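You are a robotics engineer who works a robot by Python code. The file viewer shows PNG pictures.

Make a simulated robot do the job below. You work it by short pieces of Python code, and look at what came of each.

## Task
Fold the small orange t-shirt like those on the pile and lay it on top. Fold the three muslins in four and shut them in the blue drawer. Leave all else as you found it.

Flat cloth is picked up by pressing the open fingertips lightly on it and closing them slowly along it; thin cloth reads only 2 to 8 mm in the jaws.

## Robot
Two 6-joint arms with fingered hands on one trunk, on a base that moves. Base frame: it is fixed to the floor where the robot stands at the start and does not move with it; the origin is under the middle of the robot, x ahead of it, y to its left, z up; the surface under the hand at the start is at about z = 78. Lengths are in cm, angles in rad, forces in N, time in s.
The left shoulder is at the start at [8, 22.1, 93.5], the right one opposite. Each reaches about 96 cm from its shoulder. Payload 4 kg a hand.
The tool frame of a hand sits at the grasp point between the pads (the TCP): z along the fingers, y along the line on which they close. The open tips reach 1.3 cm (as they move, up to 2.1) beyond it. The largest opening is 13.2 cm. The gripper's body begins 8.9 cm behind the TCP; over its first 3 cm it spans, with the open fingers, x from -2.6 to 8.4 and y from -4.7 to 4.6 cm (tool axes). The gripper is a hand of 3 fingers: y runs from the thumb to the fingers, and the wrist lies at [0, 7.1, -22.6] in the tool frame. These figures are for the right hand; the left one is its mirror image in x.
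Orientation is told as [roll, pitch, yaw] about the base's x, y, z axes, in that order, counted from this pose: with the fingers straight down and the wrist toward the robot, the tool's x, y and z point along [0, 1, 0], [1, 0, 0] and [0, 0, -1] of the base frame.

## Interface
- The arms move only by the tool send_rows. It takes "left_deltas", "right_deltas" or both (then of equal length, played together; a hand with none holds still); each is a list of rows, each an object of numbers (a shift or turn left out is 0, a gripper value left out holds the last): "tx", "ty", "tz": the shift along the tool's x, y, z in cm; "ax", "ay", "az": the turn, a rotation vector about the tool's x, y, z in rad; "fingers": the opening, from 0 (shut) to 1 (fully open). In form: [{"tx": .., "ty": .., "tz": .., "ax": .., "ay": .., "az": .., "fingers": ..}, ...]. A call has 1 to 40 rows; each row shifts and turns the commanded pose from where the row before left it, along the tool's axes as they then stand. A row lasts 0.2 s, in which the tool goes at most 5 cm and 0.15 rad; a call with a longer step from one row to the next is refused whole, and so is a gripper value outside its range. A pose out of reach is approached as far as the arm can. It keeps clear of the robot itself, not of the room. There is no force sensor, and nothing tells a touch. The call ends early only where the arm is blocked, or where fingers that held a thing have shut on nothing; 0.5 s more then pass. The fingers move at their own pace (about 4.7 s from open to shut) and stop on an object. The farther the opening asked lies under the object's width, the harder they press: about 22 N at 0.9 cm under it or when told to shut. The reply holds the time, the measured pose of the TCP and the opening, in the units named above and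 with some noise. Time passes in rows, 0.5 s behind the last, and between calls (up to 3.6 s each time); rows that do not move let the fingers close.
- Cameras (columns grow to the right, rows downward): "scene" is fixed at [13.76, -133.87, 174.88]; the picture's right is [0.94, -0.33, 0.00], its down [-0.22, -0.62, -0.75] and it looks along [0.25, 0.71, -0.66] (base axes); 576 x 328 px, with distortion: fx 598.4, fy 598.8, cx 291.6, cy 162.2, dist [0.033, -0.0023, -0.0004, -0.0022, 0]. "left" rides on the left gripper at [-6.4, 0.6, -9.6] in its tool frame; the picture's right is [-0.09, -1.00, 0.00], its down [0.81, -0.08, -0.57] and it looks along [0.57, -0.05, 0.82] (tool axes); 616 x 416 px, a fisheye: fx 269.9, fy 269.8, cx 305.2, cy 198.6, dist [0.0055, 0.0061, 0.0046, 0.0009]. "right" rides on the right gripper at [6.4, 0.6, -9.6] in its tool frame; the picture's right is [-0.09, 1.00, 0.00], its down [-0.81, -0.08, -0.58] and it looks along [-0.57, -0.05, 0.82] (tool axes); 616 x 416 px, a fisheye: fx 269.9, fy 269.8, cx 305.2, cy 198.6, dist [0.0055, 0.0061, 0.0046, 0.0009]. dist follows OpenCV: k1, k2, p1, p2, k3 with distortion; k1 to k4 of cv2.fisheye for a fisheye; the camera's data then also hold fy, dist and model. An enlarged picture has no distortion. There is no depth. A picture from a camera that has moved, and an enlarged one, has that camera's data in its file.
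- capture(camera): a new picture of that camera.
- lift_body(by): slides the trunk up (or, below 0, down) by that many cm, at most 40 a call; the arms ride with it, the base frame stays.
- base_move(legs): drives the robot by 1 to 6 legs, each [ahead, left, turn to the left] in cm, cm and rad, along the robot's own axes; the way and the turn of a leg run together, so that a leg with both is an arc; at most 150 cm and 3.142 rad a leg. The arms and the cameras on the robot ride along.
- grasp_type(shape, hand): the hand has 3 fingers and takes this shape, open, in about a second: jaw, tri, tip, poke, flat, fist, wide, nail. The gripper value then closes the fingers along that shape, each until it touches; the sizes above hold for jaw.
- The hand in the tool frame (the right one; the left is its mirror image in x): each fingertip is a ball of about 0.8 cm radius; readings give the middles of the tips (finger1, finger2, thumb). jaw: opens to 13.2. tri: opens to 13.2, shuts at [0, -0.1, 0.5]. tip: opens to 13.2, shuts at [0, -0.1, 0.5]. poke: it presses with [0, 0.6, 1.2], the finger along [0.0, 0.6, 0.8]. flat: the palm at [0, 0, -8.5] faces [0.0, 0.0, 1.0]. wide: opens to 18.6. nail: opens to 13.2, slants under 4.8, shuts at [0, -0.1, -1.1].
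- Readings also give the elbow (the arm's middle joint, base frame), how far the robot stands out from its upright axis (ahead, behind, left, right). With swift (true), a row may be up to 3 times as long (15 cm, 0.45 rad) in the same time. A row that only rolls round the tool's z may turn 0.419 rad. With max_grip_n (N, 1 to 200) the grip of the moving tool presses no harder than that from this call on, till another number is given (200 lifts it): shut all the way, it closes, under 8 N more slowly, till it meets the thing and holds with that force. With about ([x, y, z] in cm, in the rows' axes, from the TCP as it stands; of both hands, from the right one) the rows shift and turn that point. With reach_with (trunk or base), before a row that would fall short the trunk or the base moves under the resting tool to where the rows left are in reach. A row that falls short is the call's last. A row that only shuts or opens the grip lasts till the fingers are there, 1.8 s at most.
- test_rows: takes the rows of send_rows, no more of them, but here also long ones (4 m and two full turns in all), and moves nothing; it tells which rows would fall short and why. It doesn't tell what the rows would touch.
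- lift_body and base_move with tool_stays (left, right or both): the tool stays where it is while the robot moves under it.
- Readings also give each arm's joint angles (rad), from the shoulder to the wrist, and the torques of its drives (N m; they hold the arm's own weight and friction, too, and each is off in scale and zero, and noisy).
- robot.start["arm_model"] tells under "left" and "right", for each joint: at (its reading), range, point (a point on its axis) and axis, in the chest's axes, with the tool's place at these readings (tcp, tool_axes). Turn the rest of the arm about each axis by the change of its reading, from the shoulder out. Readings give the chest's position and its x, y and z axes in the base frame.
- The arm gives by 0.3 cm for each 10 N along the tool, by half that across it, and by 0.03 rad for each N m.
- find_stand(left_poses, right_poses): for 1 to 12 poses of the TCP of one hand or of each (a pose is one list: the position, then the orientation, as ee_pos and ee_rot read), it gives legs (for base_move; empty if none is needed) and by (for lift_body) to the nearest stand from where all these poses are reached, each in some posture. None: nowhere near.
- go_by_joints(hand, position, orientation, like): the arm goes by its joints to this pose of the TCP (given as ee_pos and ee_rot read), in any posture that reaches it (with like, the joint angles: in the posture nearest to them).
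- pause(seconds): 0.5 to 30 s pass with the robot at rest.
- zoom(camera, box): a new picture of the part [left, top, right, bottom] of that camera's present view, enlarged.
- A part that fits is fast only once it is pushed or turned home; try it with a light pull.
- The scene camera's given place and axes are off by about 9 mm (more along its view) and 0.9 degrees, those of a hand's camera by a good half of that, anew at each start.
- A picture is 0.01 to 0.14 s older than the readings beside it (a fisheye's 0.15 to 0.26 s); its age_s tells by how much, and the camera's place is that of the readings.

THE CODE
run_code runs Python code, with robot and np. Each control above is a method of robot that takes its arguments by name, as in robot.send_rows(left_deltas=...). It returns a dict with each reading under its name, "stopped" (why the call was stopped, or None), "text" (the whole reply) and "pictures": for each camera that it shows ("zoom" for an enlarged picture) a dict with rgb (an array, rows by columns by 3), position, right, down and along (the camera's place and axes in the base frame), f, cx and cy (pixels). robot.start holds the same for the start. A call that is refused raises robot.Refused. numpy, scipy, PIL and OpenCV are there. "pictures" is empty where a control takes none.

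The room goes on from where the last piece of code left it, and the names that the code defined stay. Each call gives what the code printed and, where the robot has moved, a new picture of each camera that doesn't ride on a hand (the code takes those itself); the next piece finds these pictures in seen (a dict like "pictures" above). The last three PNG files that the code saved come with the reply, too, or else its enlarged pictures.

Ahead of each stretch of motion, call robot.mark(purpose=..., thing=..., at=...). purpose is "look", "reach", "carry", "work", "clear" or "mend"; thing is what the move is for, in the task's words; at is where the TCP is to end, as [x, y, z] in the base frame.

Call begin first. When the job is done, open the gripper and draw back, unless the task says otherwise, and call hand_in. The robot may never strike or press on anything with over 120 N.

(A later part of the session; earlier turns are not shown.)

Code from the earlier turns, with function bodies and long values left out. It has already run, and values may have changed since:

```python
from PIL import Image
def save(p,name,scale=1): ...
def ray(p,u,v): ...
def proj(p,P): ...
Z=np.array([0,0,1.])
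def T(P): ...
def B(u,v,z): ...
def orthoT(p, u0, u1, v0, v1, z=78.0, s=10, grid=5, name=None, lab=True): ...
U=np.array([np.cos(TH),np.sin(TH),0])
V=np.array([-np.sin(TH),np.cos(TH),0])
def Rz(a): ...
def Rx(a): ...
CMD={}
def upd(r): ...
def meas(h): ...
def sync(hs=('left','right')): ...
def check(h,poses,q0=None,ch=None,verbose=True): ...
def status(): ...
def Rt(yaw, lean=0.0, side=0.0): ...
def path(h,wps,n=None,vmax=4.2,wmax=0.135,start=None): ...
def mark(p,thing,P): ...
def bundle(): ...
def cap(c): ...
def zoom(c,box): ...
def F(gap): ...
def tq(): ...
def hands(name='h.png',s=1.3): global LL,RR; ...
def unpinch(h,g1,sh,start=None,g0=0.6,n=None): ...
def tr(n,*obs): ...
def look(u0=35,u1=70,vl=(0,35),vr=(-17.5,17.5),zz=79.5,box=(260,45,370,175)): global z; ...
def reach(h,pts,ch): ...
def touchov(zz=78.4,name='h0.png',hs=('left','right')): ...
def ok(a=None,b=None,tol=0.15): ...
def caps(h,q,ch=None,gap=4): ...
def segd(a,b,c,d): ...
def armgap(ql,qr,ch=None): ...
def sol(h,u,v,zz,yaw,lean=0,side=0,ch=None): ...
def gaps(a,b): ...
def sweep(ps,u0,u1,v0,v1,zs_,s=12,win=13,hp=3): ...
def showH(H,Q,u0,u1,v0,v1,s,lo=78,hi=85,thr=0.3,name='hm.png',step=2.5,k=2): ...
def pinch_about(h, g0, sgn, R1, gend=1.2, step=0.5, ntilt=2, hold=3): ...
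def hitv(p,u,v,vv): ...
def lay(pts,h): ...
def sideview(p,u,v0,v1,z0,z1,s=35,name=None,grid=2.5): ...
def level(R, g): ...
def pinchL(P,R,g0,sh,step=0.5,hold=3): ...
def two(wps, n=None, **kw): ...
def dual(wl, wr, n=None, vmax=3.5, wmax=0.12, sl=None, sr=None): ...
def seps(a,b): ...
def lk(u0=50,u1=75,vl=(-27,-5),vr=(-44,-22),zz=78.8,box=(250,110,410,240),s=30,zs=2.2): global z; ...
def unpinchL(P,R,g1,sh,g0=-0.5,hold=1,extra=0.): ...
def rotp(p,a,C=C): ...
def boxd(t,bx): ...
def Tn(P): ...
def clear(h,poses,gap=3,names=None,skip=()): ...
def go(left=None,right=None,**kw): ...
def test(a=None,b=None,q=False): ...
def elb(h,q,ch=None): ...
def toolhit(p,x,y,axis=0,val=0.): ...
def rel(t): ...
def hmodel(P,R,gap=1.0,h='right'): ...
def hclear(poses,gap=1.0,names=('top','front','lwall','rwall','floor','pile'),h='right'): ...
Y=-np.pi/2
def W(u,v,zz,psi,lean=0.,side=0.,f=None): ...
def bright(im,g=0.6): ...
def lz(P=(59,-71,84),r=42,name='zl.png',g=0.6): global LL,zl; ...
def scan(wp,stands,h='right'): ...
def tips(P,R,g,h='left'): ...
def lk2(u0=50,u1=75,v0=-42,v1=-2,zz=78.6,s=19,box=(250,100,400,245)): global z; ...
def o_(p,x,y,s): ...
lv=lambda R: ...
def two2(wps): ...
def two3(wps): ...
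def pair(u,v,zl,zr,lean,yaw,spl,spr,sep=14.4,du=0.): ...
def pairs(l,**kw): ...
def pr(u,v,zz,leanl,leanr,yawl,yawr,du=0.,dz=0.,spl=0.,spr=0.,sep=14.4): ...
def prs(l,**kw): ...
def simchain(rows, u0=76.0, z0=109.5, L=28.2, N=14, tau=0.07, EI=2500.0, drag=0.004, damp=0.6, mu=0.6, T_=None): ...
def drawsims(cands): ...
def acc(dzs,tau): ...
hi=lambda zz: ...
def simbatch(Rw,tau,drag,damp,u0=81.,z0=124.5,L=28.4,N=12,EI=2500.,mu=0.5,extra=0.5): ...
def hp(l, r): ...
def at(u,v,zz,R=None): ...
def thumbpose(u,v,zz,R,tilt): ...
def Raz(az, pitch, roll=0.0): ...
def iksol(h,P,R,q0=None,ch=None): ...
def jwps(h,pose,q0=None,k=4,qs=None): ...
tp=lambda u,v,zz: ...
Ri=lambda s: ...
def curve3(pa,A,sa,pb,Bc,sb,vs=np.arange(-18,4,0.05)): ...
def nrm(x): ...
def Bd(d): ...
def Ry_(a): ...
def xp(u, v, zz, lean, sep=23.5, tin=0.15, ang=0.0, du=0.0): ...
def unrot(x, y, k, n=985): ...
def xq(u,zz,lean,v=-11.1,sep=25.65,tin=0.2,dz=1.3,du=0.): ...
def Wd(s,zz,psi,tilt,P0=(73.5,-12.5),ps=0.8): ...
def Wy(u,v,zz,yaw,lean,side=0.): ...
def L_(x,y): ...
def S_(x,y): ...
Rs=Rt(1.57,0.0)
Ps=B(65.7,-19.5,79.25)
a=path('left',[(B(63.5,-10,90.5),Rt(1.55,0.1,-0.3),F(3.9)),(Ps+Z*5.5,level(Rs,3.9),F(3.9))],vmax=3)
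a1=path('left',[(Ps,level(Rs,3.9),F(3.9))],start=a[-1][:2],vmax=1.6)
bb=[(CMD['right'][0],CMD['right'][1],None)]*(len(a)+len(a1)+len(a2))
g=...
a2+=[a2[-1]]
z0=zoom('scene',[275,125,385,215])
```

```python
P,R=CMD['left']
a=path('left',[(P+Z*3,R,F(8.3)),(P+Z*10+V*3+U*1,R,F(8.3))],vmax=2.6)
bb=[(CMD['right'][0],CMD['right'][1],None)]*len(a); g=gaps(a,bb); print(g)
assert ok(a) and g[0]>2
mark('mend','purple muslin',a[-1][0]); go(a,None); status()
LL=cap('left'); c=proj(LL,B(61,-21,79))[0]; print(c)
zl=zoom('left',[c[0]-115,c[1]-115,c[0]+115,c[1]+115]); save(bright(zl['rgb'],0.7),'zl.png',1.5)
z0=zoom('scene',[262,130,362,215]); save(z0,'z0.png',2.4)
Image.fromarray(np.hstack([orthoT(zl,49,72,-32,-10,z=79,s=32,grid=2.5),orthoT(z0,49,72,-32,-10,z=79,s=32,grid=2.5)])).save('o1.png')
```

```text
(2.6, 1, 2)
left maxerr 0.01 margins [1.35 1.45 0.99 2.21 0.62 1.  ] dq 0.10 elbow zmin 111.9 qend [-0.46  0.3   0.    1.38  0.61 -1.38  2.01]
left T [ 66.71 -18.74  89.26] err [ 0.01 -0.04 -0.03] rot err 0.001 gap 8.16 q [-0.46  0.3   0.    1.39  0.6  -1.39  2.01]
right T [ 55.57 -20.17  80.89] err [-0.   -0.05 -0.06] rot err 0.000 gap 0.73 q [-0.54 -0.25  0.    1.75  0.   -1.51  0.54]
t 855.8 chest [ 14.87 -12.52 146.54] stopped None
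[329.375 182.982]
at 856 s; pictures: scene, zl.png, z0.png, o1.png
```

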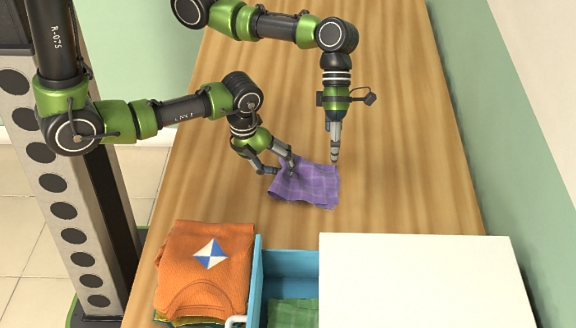

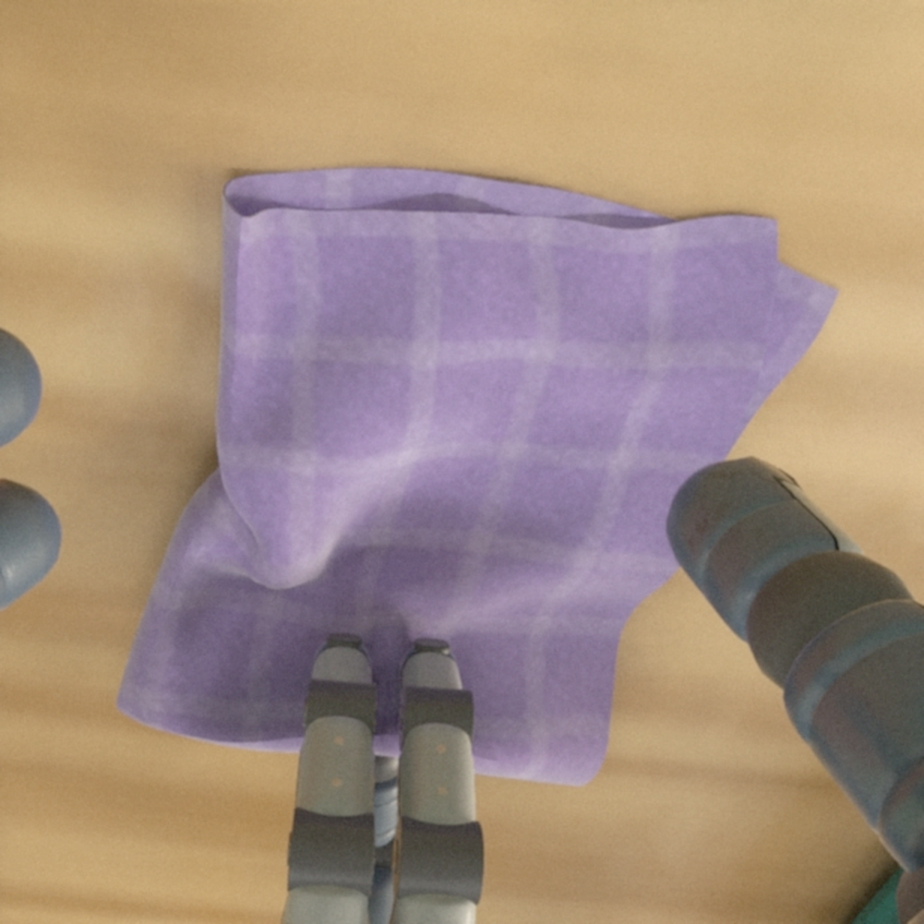

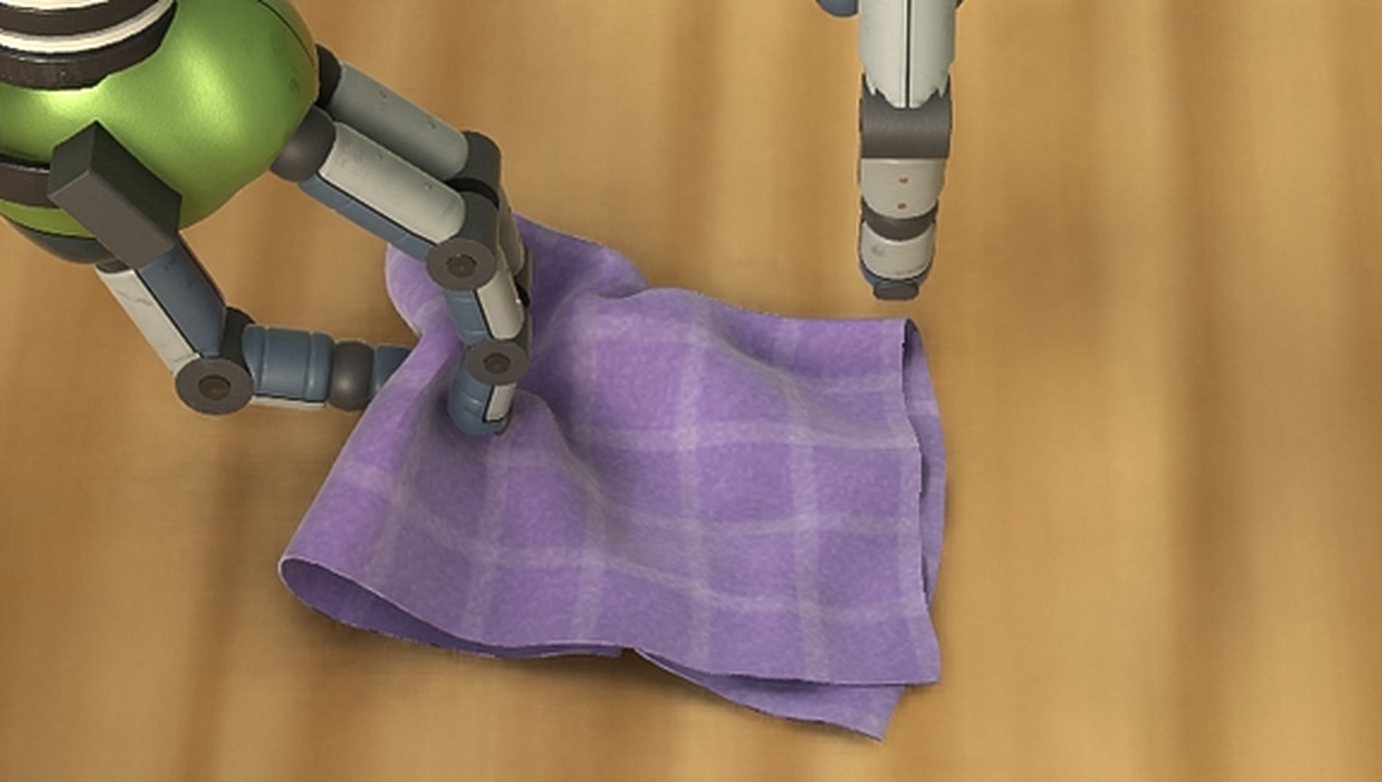

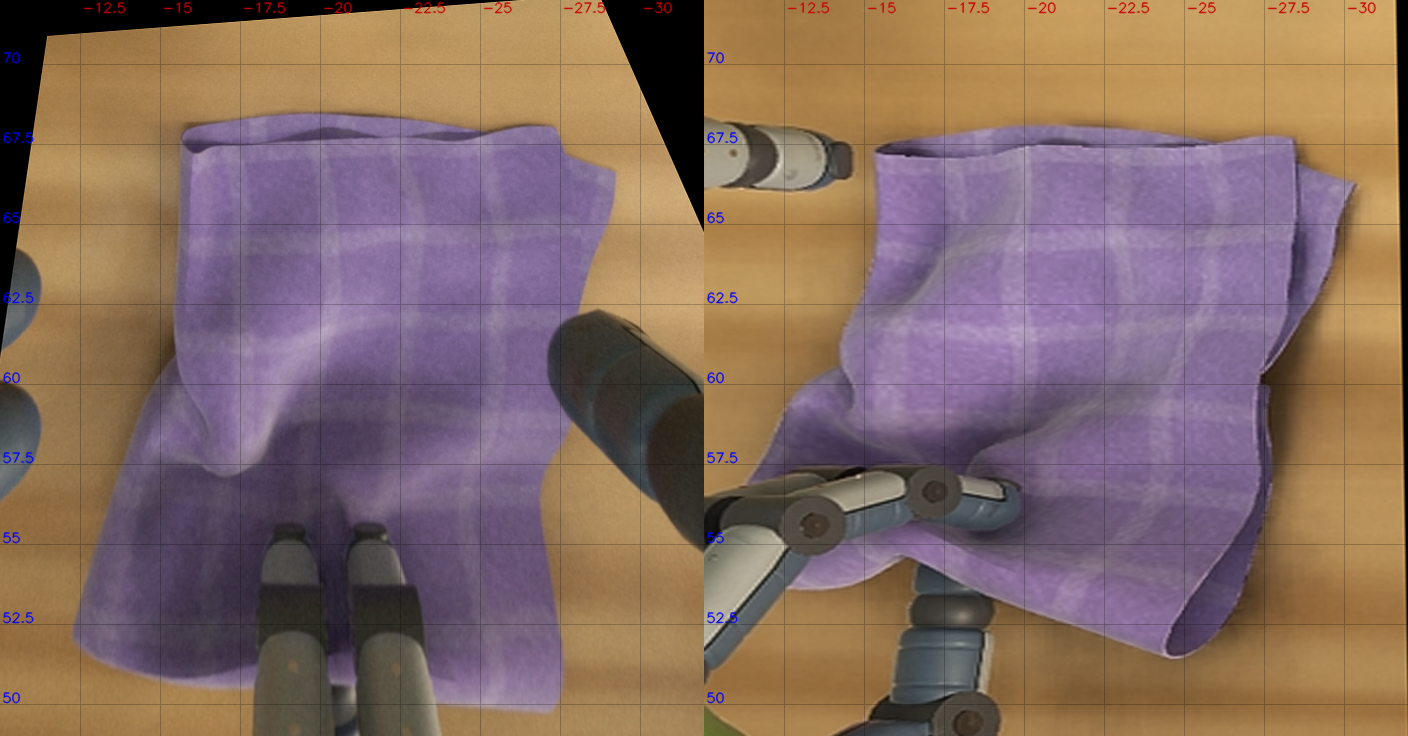

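```python
def LA(u,v,zz,az,pit,roll,g): return (B(u,v,zz),Raz(az,pit,roll),F(g))
for (ur,vr,zr_,psi) in [(76,-17,104,0.6),(78,-17,106,0.7),(74,-19,102,0.7)]:
    d=np.array([np.cos(psi),-np.sin(psi)]); n_=np.array([np.sin(psi),np.cos(psi)])
    c=np.array([ur,vr])-d*(7.5+6)+n_*2.5
    wl=[(B(67,-8,92),Rt(1.57,0.3,-0.1),F(3)),(B(66,-3,95),Rt(1.57,0.8,-0.3),F(3)),LA(c[0],c[1],zr_-7,-psi,0.25,1.57,3)]
    wr=[Wy(57,-21,84,-0.1,0.6),Wy(65,-22,95,-0.8,0.35),Wy(ur,vr,zr_,Y-psi,0.1)]
    a,b=dual(wl,wr,vmax=3,wmax=0.135)
    print(len(a),ok(a,b),gaps(a,b),[min(round(elb(h,q),1) for q in check(h,x,verbose=False)[0]) for h,x in (('left',a),('right',b))],clear('left',a)['table'])
```

```text
left maxerr 0.01 margins [1.42 0.86 0.63 1.47 0.62 1.01] dq 0.13 elbow zmin 108.9 qend [ 0.04 -0.21  0.    1.7   1.39 -1.35  0.12]
right maxerr 0.02 margins [1.33 0.9  0.69 2.24 0.06 0.53] dq 0.14 elbow zmin 108.9 qend [-0.24  0.36  0.    1.71  0.43 -1.44  2.47]
22 True (6.4, 7, 4) [12.4, 15.7] (9.5, 0, 6)
left maxerr 0.01 margins [1.42 0.86 0.63 1.48 0.49 1.01] dq 0.13 elbow zmin 108.9 qend [ 0.1  -0.09  0.    1.64  1.38 -1.51  0.16]
right maxerr 0.02 margins [1.33 0.9  0.69 2.24 0.06 0.44] dq 0.14 elbow zmin 108.9 qend [-0.24  0.42  0.    1.69  0.37 -1.43  2.56]
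23 True (6.3, 7, 4) [12.7, 15.7] (9.5, 0, 6)
left maxerr 0.01 margins [1.42 0.86 0.63 1.47 0.57 1.01] dq 0.13 elbow zmin 108.9 qend [ 0.05 -0.18  0.    1.61  1.39 -1.44  0.05]
right maxerr 0.02 margins [1.33 0.9  0.69 2.24 0.06 0.47] dq 0.13 elbow zmin 108.9 qend [-0.22  0.27  0.    1.78  0.39 -1.39  2.53]
23 True (6.2, 7, 4) [12.5, 15.7] (9.5, 0, 6)
at 856 s; pictures: none, as the robot has not moved
```

```python
ur,vr,zr_,psi=76,-17,104,0.6
d=np.array([np.cos(psi),-np.sin(psi)]); n_=np.array([np.sin(psi),np.cos(psi)])
c=np.array([ur,vr])-d*(7.5+6.5)+n_*2.5
wl=[(B(67,-8,92),Rt(1.57,0.3,-0.1),F(3)),(B(66,-3,95),Rt(1.57,0.8,-0.3),F(3)),LA(c[0],c[1],zr_-7,-psi,0.25,1.57,3)]
wr=[Wy(57,-21,84,-0.1,0.6),Wy(65,-22,95,-0.8,0.35),Wy(ur,vr,zr_,Y-psi,0.1)]
a,b=dual(wl,wr,vmax=3,wmax=0.135); assert ok(a,b) and test(a,b)
mark('mend','purple muslin',a[-1][0]); go(a,b); status()
hands('h0.png'); z0=zoom('scene',[330,55,430,155]); save(z0,'z0.png',2.4)
zl=zoom('left',[190,0,430,240]); save(bright(zl['rgb'],0.75),'zl.png',1.6)
```

```text
left maxerr 0.01 margins [1.42 0.85 0.63 1.47 0.62 1.01] dq 0.13 elbow zmin 108.9 qend [ 0.05 -0.22  0.    1.71  1.39 -1.35  0.12]
right maxerr 0.02 margins [1.33 0.9  0.69 2.24 0.06 0.53] dq 0.14 elbow zmin 108.9 qend [-0.24  0.36  0.    1.71  0.43 -1.44  2.47]
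left T [65.84 -7.04 96.99] err [-0.02 -0.   -0.01] rot err 0.004 gap 3.09 q [ 0.05 -0.23  0.    1.72  1.4  -1.35  0.12]
right T [ 75.99 -16.95 103.92] err [-0.01  0.05 -0.08] rot err 0.005 gap 0.71 q [-0.24  0.36  0.    1.72  0.43 -1.44  2.47]
t 860.7 chest [ 14.9  -12.42 146.54] stopped None
at 862 s; pictures: scene, h0.png, z0.png, zl.png
```

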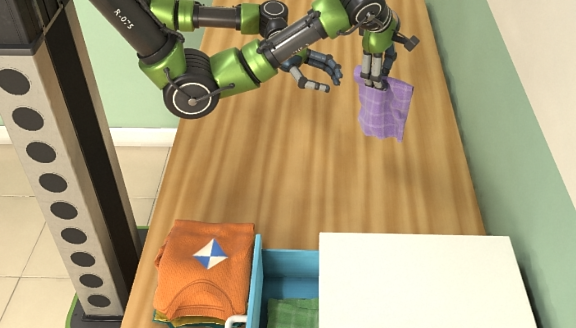

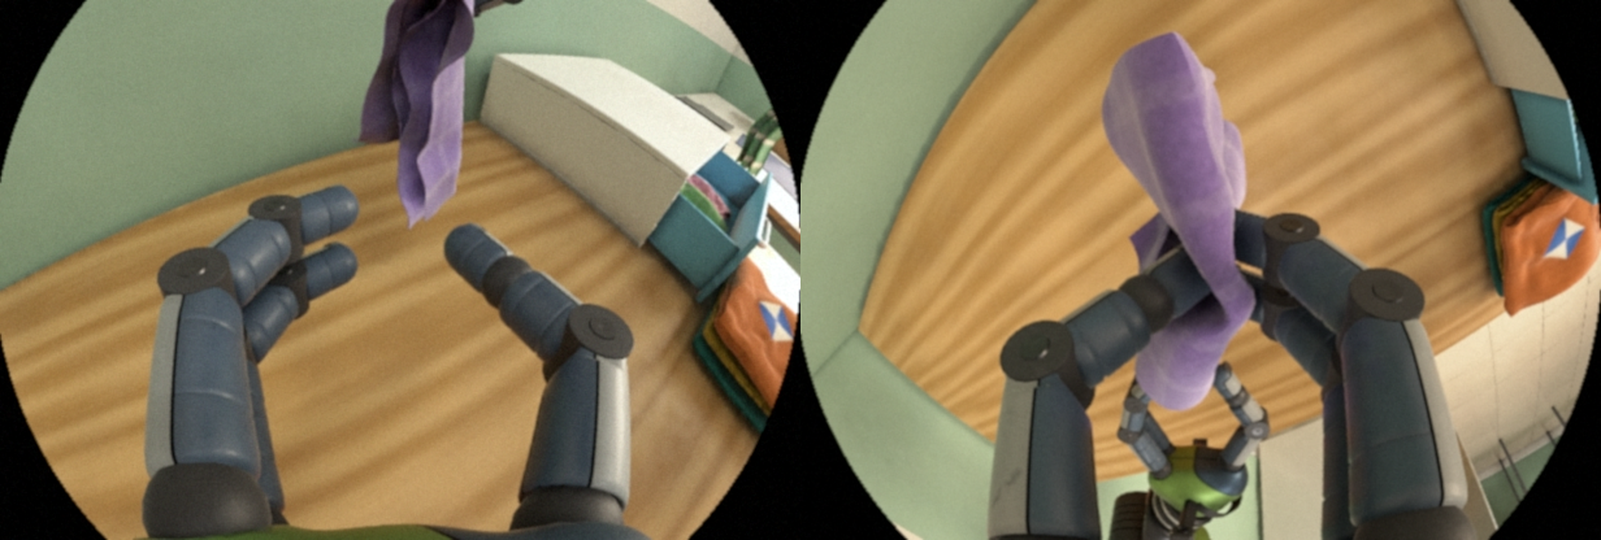

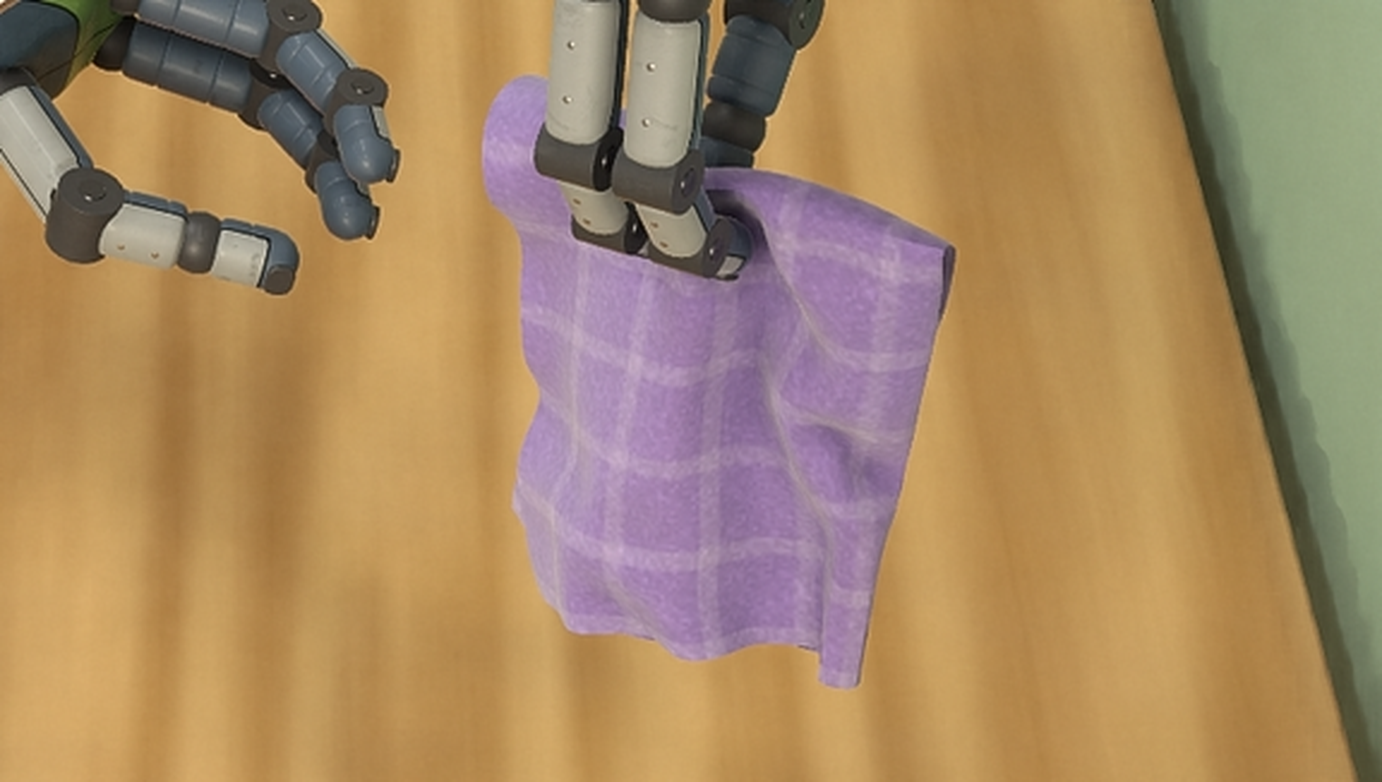

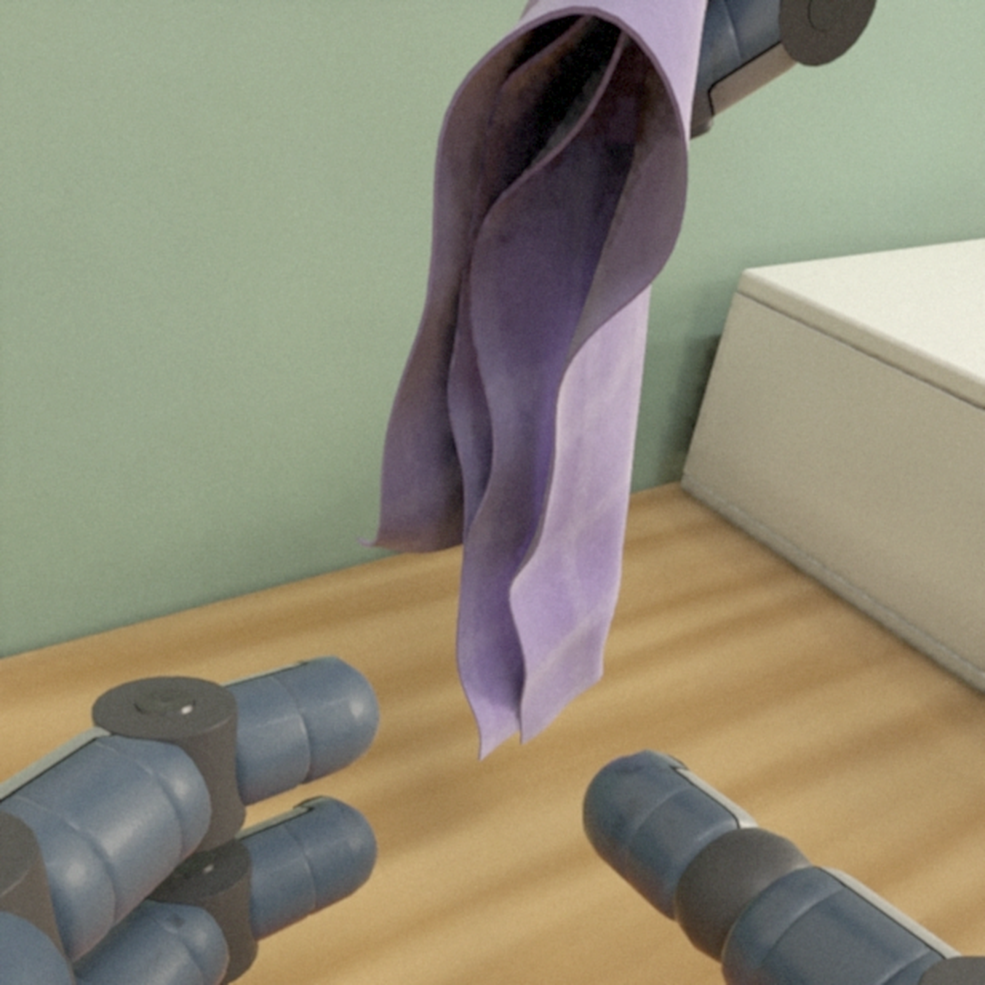

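```python
zl0=zl
P,R=meas('left'); Pr=T(meas('right')[0])
for n,(x_,y_) in dict(C0=(368,542),mid=(400,385),loopL=(440,150),looptop=(575,10),longinner=(481,758),longouter=(521,741)).items():
    r=ray(zl,(x_+.5)/1.6-.5,(y_+.5)/1.6-.5); o=np.array(zl['position'])
    for s in (-8.5,-7):
        D=Bd([d[0],d[1],0]); t=(s-(o-meas('right')[0])@D)/(r@D); X=o+r*t
        print(n,s,T(X),np.round(R.T@(X-P),1))
tr('longouter',o_(zl,521,741,1.6),o_(z0,566,628,2.4))
zr=zoom('right',[220,130,400,330]); save(bright(zr['rgb'],0.7),'zr.png',1.5)
```

```text
C0 -8.5 [71.51 -8.45 97.66] [-2.   2.   5.1]
C0 -7 [72.83 -9.18 96.76] [-1.5  2.2  6.8]
mid -8.5 [ 71.22  -8.87 100.28] [-4.5  1.5  4.5]
mid -7 [72.51 -9.65 99.68] [-4.3  1.6  6.1]
loopL -8.5 [ 70.97  -9.24 103.08] [-7.3  1.   3.8]
loopL -7 [ 72.22 -10.06 102.8 ] [-7.4  1.1  5.3]
looptop -8.5 [ 70.15 -10.44 104.44] [-8.6 -0.4  3.5]
looptop -7 [ 71.31 -11.4  104.32] [-8.8 -0.5  4.9]
longinner -8.5 [ 70.14 -10.44  92.63] [ 2.9 -0.4  6.4]
longinner -7 [ 71.31 -11.4   91.16] [ 3.9 -0.5  8.2]
longouter -8.5 [ 69.68 -11.12  93.22] [ 2.3 -1.2  6.2]
longouter -7 [ 70.79 -12.15  91.82] [ 3.3 -1.4  8. ]
longouter [ 73.64 -14.97  87.98] [0.16 0.16]
at 862 s; pictures: zr.png
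```

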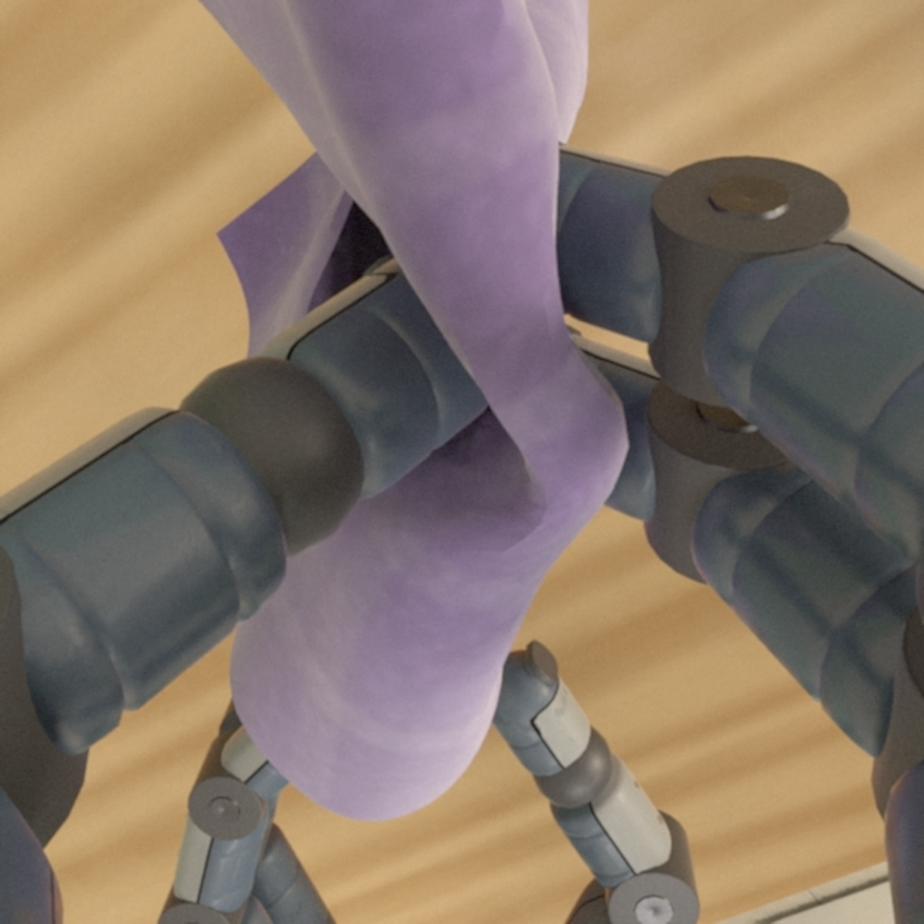

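```python
C0=tr('C0',o_(zl,363,541,1.6),o_(zr,219,235,1.5))
print(np.round(R.T@(B(*C0)-P),2))
def curve2(pa,A,sa,pb,Bc,sb,ts=np.arange(5,40,0.03)):
    Bc=np.array(Bc,float); t=np.linspace(0,len(Bc)-1,300); C=np.stack([np.interp(t,np.arange(len(Bc)),Bc[:,i]) for i in (0,1)],1); out=[]
    for x,y in A:
        Pq=np.array(pa['position'])+ts[:,None]*nrm(ray(pa,(x+.5)/sa-.5,(y+.5)/sa-.5)); q=(proj(pb,Pq)+.5)*sb-.5
        D=np.linalg.norm(q[:,None]-C[None],axis=2); i,j=np.unravel_index(D.argmin(),D.shape)
        out.append(Pq[i]); print((x,y),T(Pq[i]),C[j].round(),round(D.min(),1))
    return np.array(out)
E1=curve2(zr,[(235,268),(247,310),(249,350)],1.5,zl,[(363,541),(378,535),(382,470),(392,410),(415,340),(430,270)],1.6)
E2=curve2(zr,[(250,210),(285,180),(315,155)],1.5,zl,[(363,541),(385,548),(425,552),(462,545)],1.6)
for X in [*E1,*E2]: print(np.round(R.T@(X-P),2))
```

```text
C0 [ 76.1  -10.74  94.67] [0.11 0.11]
[-0.38  2.73 10.81]
(235, 268) [ 75.53 -10.56  94.98] [364. 541.] 0.1
(247, 310) [ 75.03 -10.71  96.04] [380. 507.] 0.1
(249, 350) [ 74.56 -10.45  96.57] [380. 496.] 0.2
(250, 210) [ 76.1  -11.33  94.33] [380. 546.] 0.1
(285, 180) [ 76.07 -12.16  94.  ] [410. 550.] 0.3
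(315, 155) [ 76.06 -12.9   93.82] [434. 550.] 0.2
[-0.54  2.56 10.18]
[-1.48  2.15  9.6 ]
[-1.87  2.1   8.94]
[-0.13  2.25 11.21]
[ 0.08  1.55 11.73]
[ 0.16  0.93 12.17]
at 862 s; pictures: none, as the robot has not moved
```

```python
o=nrm([0,-0.96,-0.28]); h=nrm([-0.55,0.08,0.83]); h=nrm(h-o*(h@o)); n=np.cross(h,o); print(o,h,n)
zt=np.cos(0.2)*o+np.sin(0.2)*h; xt=np.cross(n,zt); print(xt@h)
Rg0=np.stack([Bd(xt),Bd(n),Bd(zt)],1); G0=B(*(C0+1.7*o+2.1*h))
Q=Rz(0.65); Pr=CMD['right'][0]; Pr2=Pr+Bd([1,0,1]); G=Pr2+Q@(G0-Pr); Rg=Q@Rg0
a,b=dual([(G-Rg[:,2]*5.5,Rg,F(3))],[(Pr2,Q@CMD['right'][1],0.)],vmax=2.5,wmax=0.1)
a2=path('left',[(G,Rg,F(3))],start=a[-1][:2]); print(len(a),gaps(a+a2,b+[b[-1]]*len(a2)),T(G),T(a[-1][0]))
assert ok(a,b) and test(a,b)
mark('mend','purple muslin',G); go(a,b); status()
hands('h0.png'); zl=zoom('left',[210,40,410,240]); save(bright(zl['rgb'],0.7),'zl.png',1.6)
z0=zoom('scene',[330,55,430,155]); save(z0,'z0.png',2.4)
print(proj(zl,[G,Pr2+Q@(B(*C0)-Pr)])*1.6)
```

```text
[ 0.   -0.96 -0.28] [-0.579 -0.228  0.783] [ 0.815 -0.162  0.556]
-0.9800665778412415
11 (3.4, 5, 8) [ 73.6  -14.37  96.84] [70.82 -9.67 97.49]
left maxerr 0.01 margins [1.8  0.94 0.86 1.48 0.31 2.48] dq 0.07 elbow zmin 108.9 qend [ 0.06  0.12  0.    1.4   1.09 -1.69 -0.52]
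right maxerr 0.00 margins [1.63 1.51 0.85 2.11 0.25 0.55] dq 0.07 elbow zmin 112.9 qend [-0.17  0.5   0.    1.52  0.76 -1.76  1.91]
left T [70.84 -9.61 97.43] err [ 0.02  0.06 -0.06] rot err 0.005 gap 3.09 q [ 0.06  0.11  0.    1.41  1.1  -1.69 -0.52]
right T [ 77.03 -16.91 104.93] err [ 0.03  0.09 -0.07] rot err 0.003 gap 0.7 q [-0.17  0.49  0.    1.54  0.76 -1.76  1.92]
t 864.9 chest [ 15.04 -12.42 146.54] stopped None
[[472.748 537.912]
 [464.383 716.514]]
at 866 s; pictures: scene, h0.png, zl.png, z0.png
```

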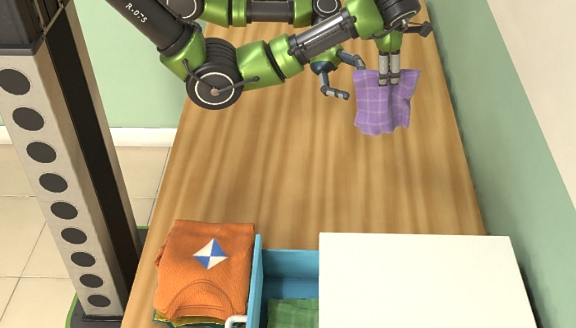

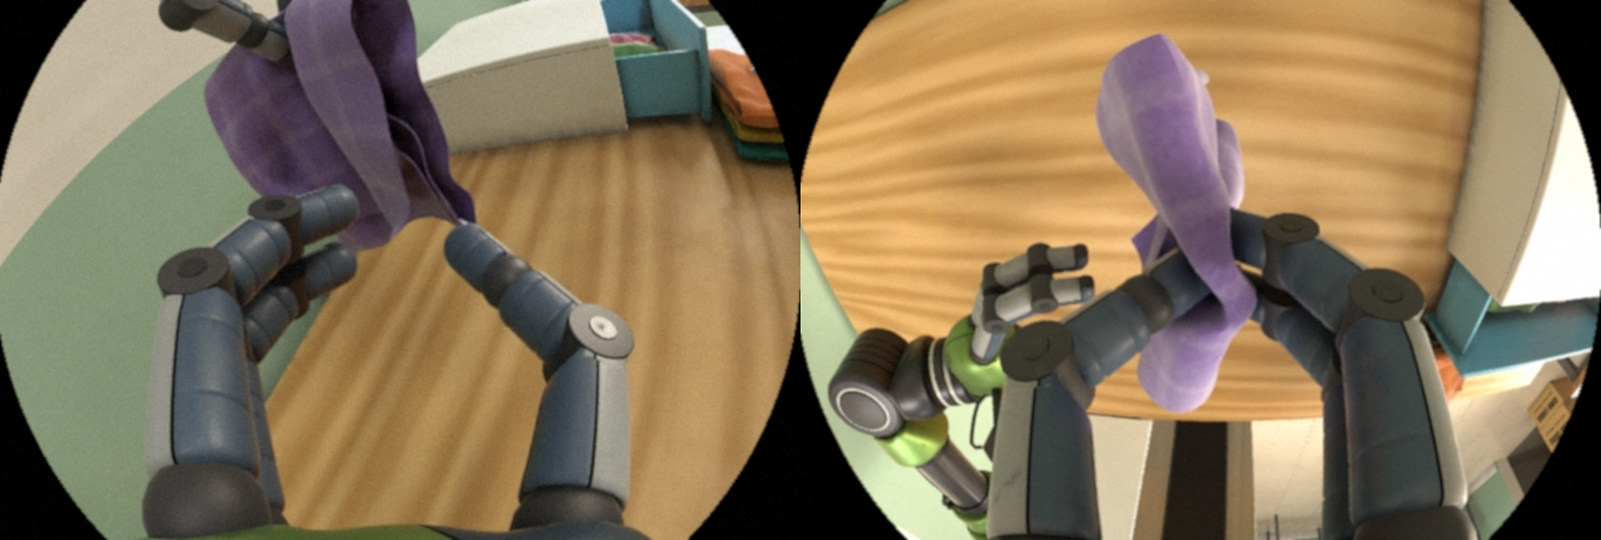

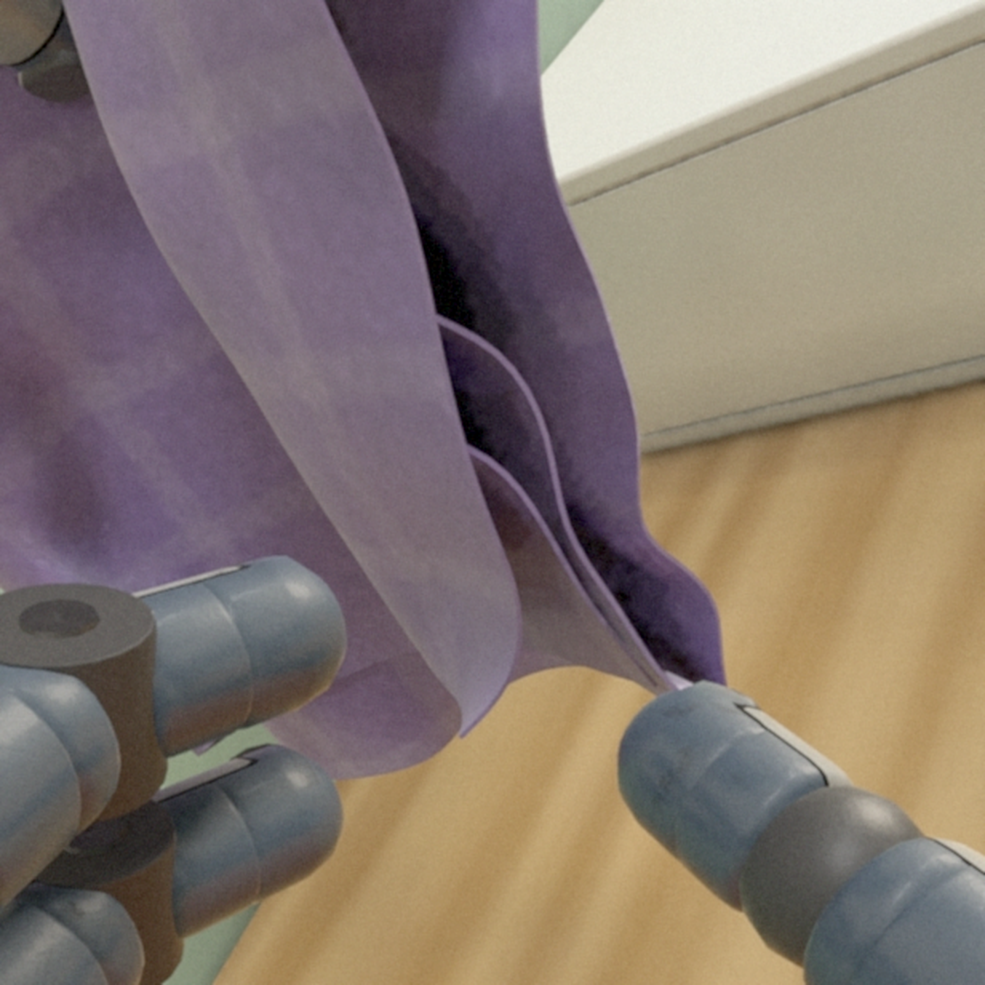

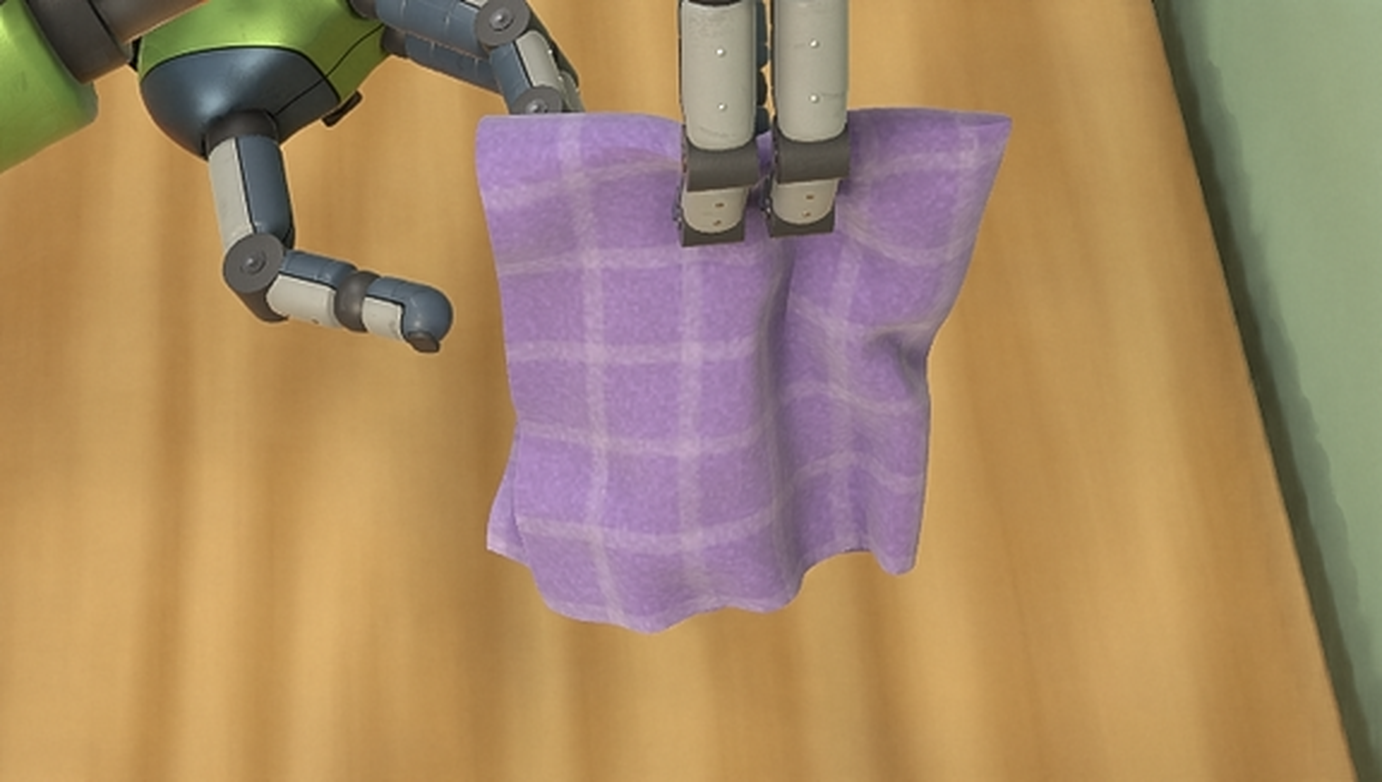

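```python
def moved(p,Q,P1,P2):
    q=dict(p); q['position']=P2+Q@(np.array(p['position'])-P1)
    for k in ('right','down','along'): q[k]=Q@np.array(p[k])
    return q
zo=moved(zl0,Q,Pr,Pr2); P,R=meas('left')
c0=tr('C0',o_(zl,463,737,1.6),o_(zo,363,541,1.6)); print(np.round(R.T@(B(*c0)-P),2))
Eo=curve2(zl,[(505,690),(520,620),(500,540),(468,447),(437,315)],1.6,zo,[(363,541),(378,535),(382,470),(392,410),(415,340),(430,270),(436,180)],1.6)
for X in Eo: print('outer',np.round(R.T@(X-P),2))
Ei=curve2(zl,[(480,455),(520,490),(560,550),(610,630)],1.6,zo,[(470,270),(455,340),(449,400),(460,460),(465,540)],1.6)
for X in Ei: print('inner',np.round(R.T@(X-P),2))
Ei=curve2(zl,[(450,322),(510,365),(548,440),(570,530),(620,610)],1.6,zo,[(600,90),(540,160),(485,220),(470,290),(482,370),(493,450),(470,530),(458,640)],1.6)
for X in Ei: print('innerlong',np.round(R.T@(X-P),2))
```

```text
C0 [ 73.61 -11.98  95.35] [0.09 0.09]
[2.02 0.04 3.68]
(505, 690) [ 72.52 -12.12  95.95] [363. 541.] 6.3
(520, 620) [ 72.06 -12.59  96.7 ] [378. 530.] 0.3
(500, 540) [ 71.74 -12.69  97.87] [381. 487.] 0.6
(468, 447) [ 71.57 -12.86  99.06] [388. 432.] 0.3
(437, 315) [ 71.31 -13.21 100.43] [407. 364.] 0.4
outer [ 1.01 -0.49  3.17]
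outer [ 0.02 -0.59  3.24]
outer [-1.12 -0.22  3.03]
outer [-2.23  0.25  2.95]
outer [-3.6   0.68  2.96]
(480, 455) [ 72.63 -14.27  98.14] [460. 461.] 0.5
(520, 490) [ 72.43 -14.36  97.44] [462. 497.] 0.5
(560, 550) [ 72.43 -14.47  96.3 ] [465. 540.] 5.9
(610, 630) [ 72.07 -14.09  95.07] [465. 540.] 63.9
inner [-1.54  0.01  4.8 ]
inner [-1.09 -0.56  4.86]
inner [-0.19 -1.23  5.08]
inner [ 0.81 -2.05  4.73]
(450, 322) [ 72.3  -14.64  99.75] [485. 391.] 1.0
(510, 365) [ 72.   -14.89  98.89] [492. 441.] 0.9
(548, 440) [ 71.94 -14.76  97.83] [480. 494.] 0.3
(570, 530) [ 72.2  -14.58  96.52] [469. 542.] 1.0
(620, 610) [ 72.1  -14.57  95.01] [462. 604.] 1.1
innerlong [-3.15  0.51  4.76]
innerlong [-2.66 -0.27  4.92]
innerlong [-1.77 -0.86  4.9 ]
innerlong [-0.51 -1.32  5.04]
innerlong [ 0.7  -2.23  5.16]
at 866 s; pictures: none, as the robot has not moved
```

```python
P,R=CMD['left']; G=P+R@np.array([0.1,0.1,4.35])
a=path('left',[(G,R,F(2.2))],vmax=1.6); a+=[(G,lv(R),0.)]*3
bb=[(CMD['right'][0],CMD['right'][1],None)]*len(a); print(gaps(a,bb))
assert ok(a) and test(a)
mark('mend','purple muslin',G); go(a,None); status()
hands('h0.png'); zl=zoom('left',[220,80,420,280]); save(bright(zl['rgb'],0.6),'zl.png',1.5)
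```

```text
(3.9, 6, 8)
left maxerr 0.01 margins [1.82 1.28 1.18 1.73 0.33 2.48] dq 0.06 elbow zmin 109.8 qend [-0.03  0.15  0.    1.32  1.13 -1.54 -0.52]
left T [ 73.18 -13.22  96.92] err [ 0.05  0.1  -0.03] rot err 0.007 gap 0.0 q [-0.03  0.15  0.    1.32  1.13 -1.55 -0.53]
right T [ 77.02 -16.93 104.94] err [ 0.02  0.07 -0.06] rot err 0.003 gap 0.7 q [-0.17  0.49  0.    1.54  0.76 -1.76  1.92]
t 867.5 chest [ 15.02 -12.43 146.54] stopped None
at 868 s; pictures: scene, h0.png, zl.png
```

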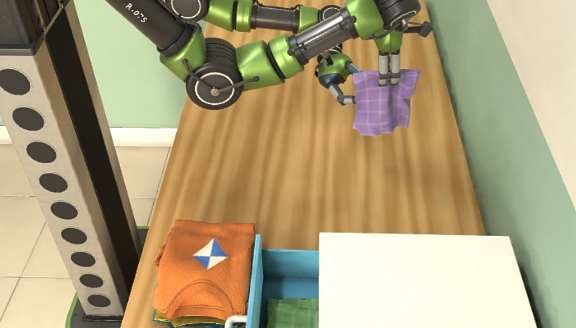

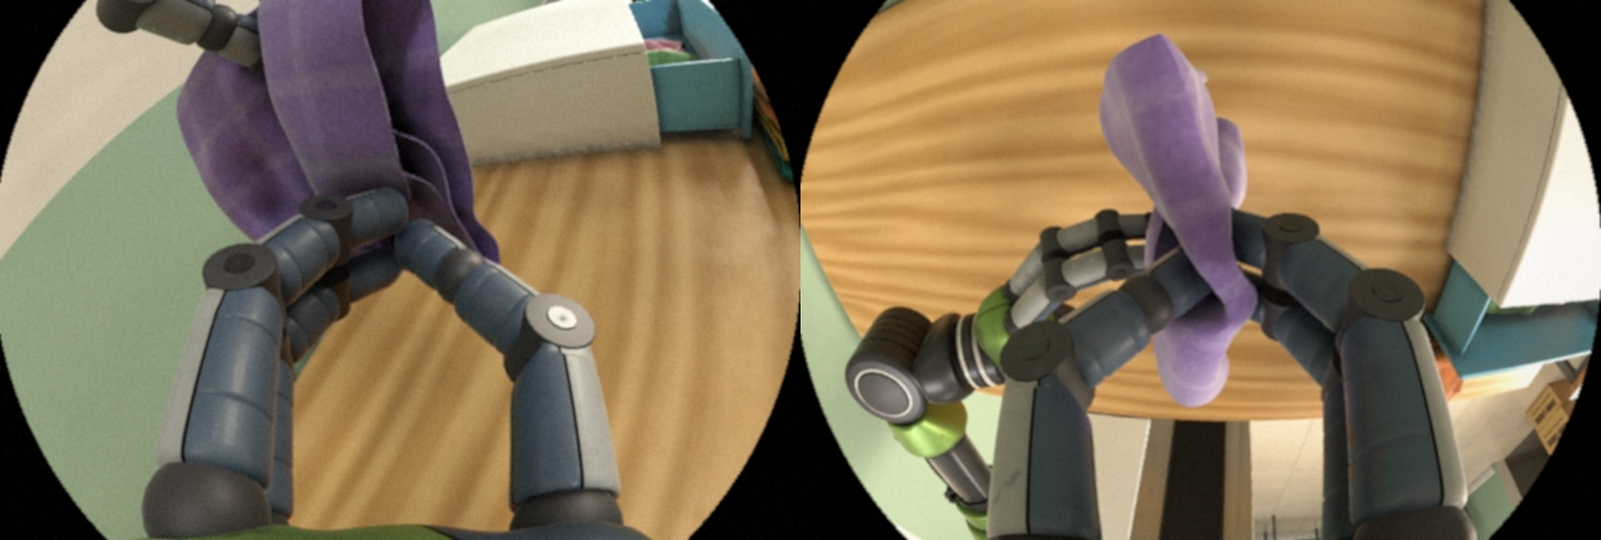

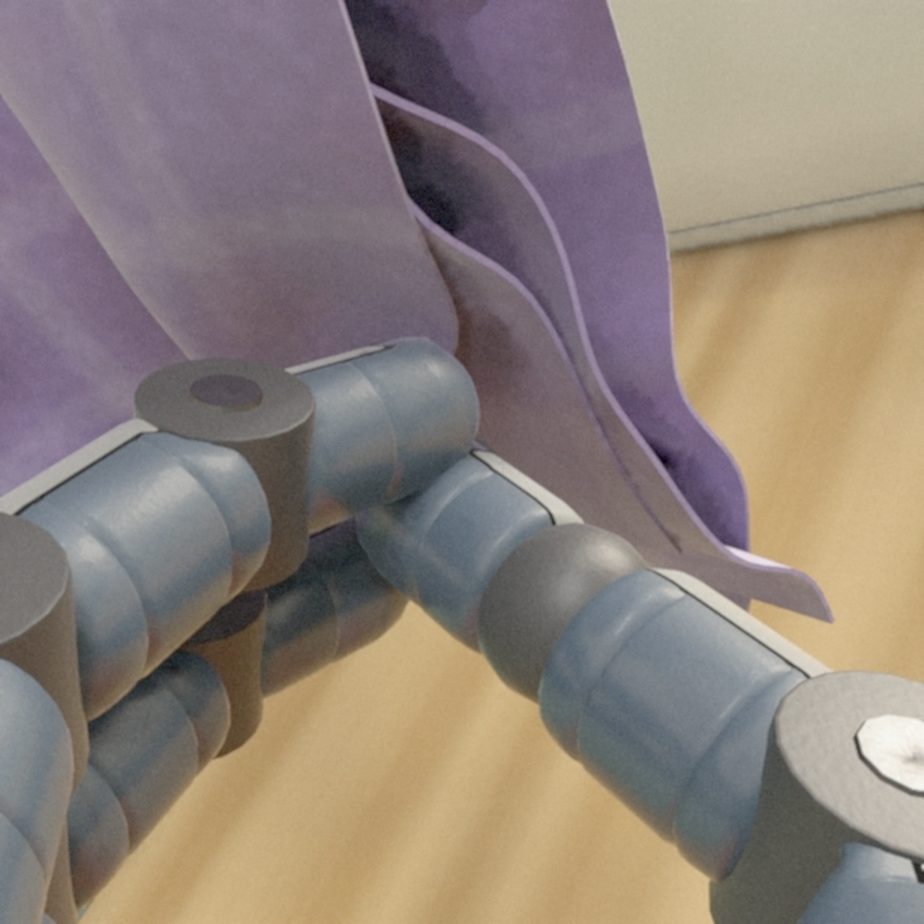

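```python
P,R=CMD['left']; R=R@Rx(0.11/2.0)
a=path('left',[(P-R[:,2]*3.8,R,F(3.6))],n=6)
assert ok(a)
mark('mend','purple muslin',a[-1][0]); go(a,None); status()
zl=zoom('left',[210,40,410,240]); save(bright(zl['rgb'],0.6),'zl.png',1.6)
zr=zoom('right',[215,130,335,250]); save(bright(zr['rgb'],0.7),'zr.png',1.5)
save(bright(zl0['rgb'],0.6),'zo.png',1.6)
```

```text
left maxerr 0.01 margins [1.82 1.28 1.18 1.74 0.33 2.48] dq 0.03 elbow zmin 109.8 qend [ 0.05  0.13  0.    1.38  1.09 -1.68 -0.52]
left T [ 71.26 -10.07  97.37] err [ 0.05  0.   -0.03] rot err 0.003 gap 3.6 q [ 0.05  0.12  0.    1.39  1.09 -1.68 -0.52]
right T [ 77.02 -16.93 104.93] err [ 0.02  0.07 -0.07] rot err 0.003 gap 0.7 q [-0.17  0.49  0.    1.54  0.76 -1.76  1.92]
t 870.1 chest [ 15.01 -12.42 146.54] stopped None
at 870 s; pictures: scene, zl.png, zr.png, zo.png
```

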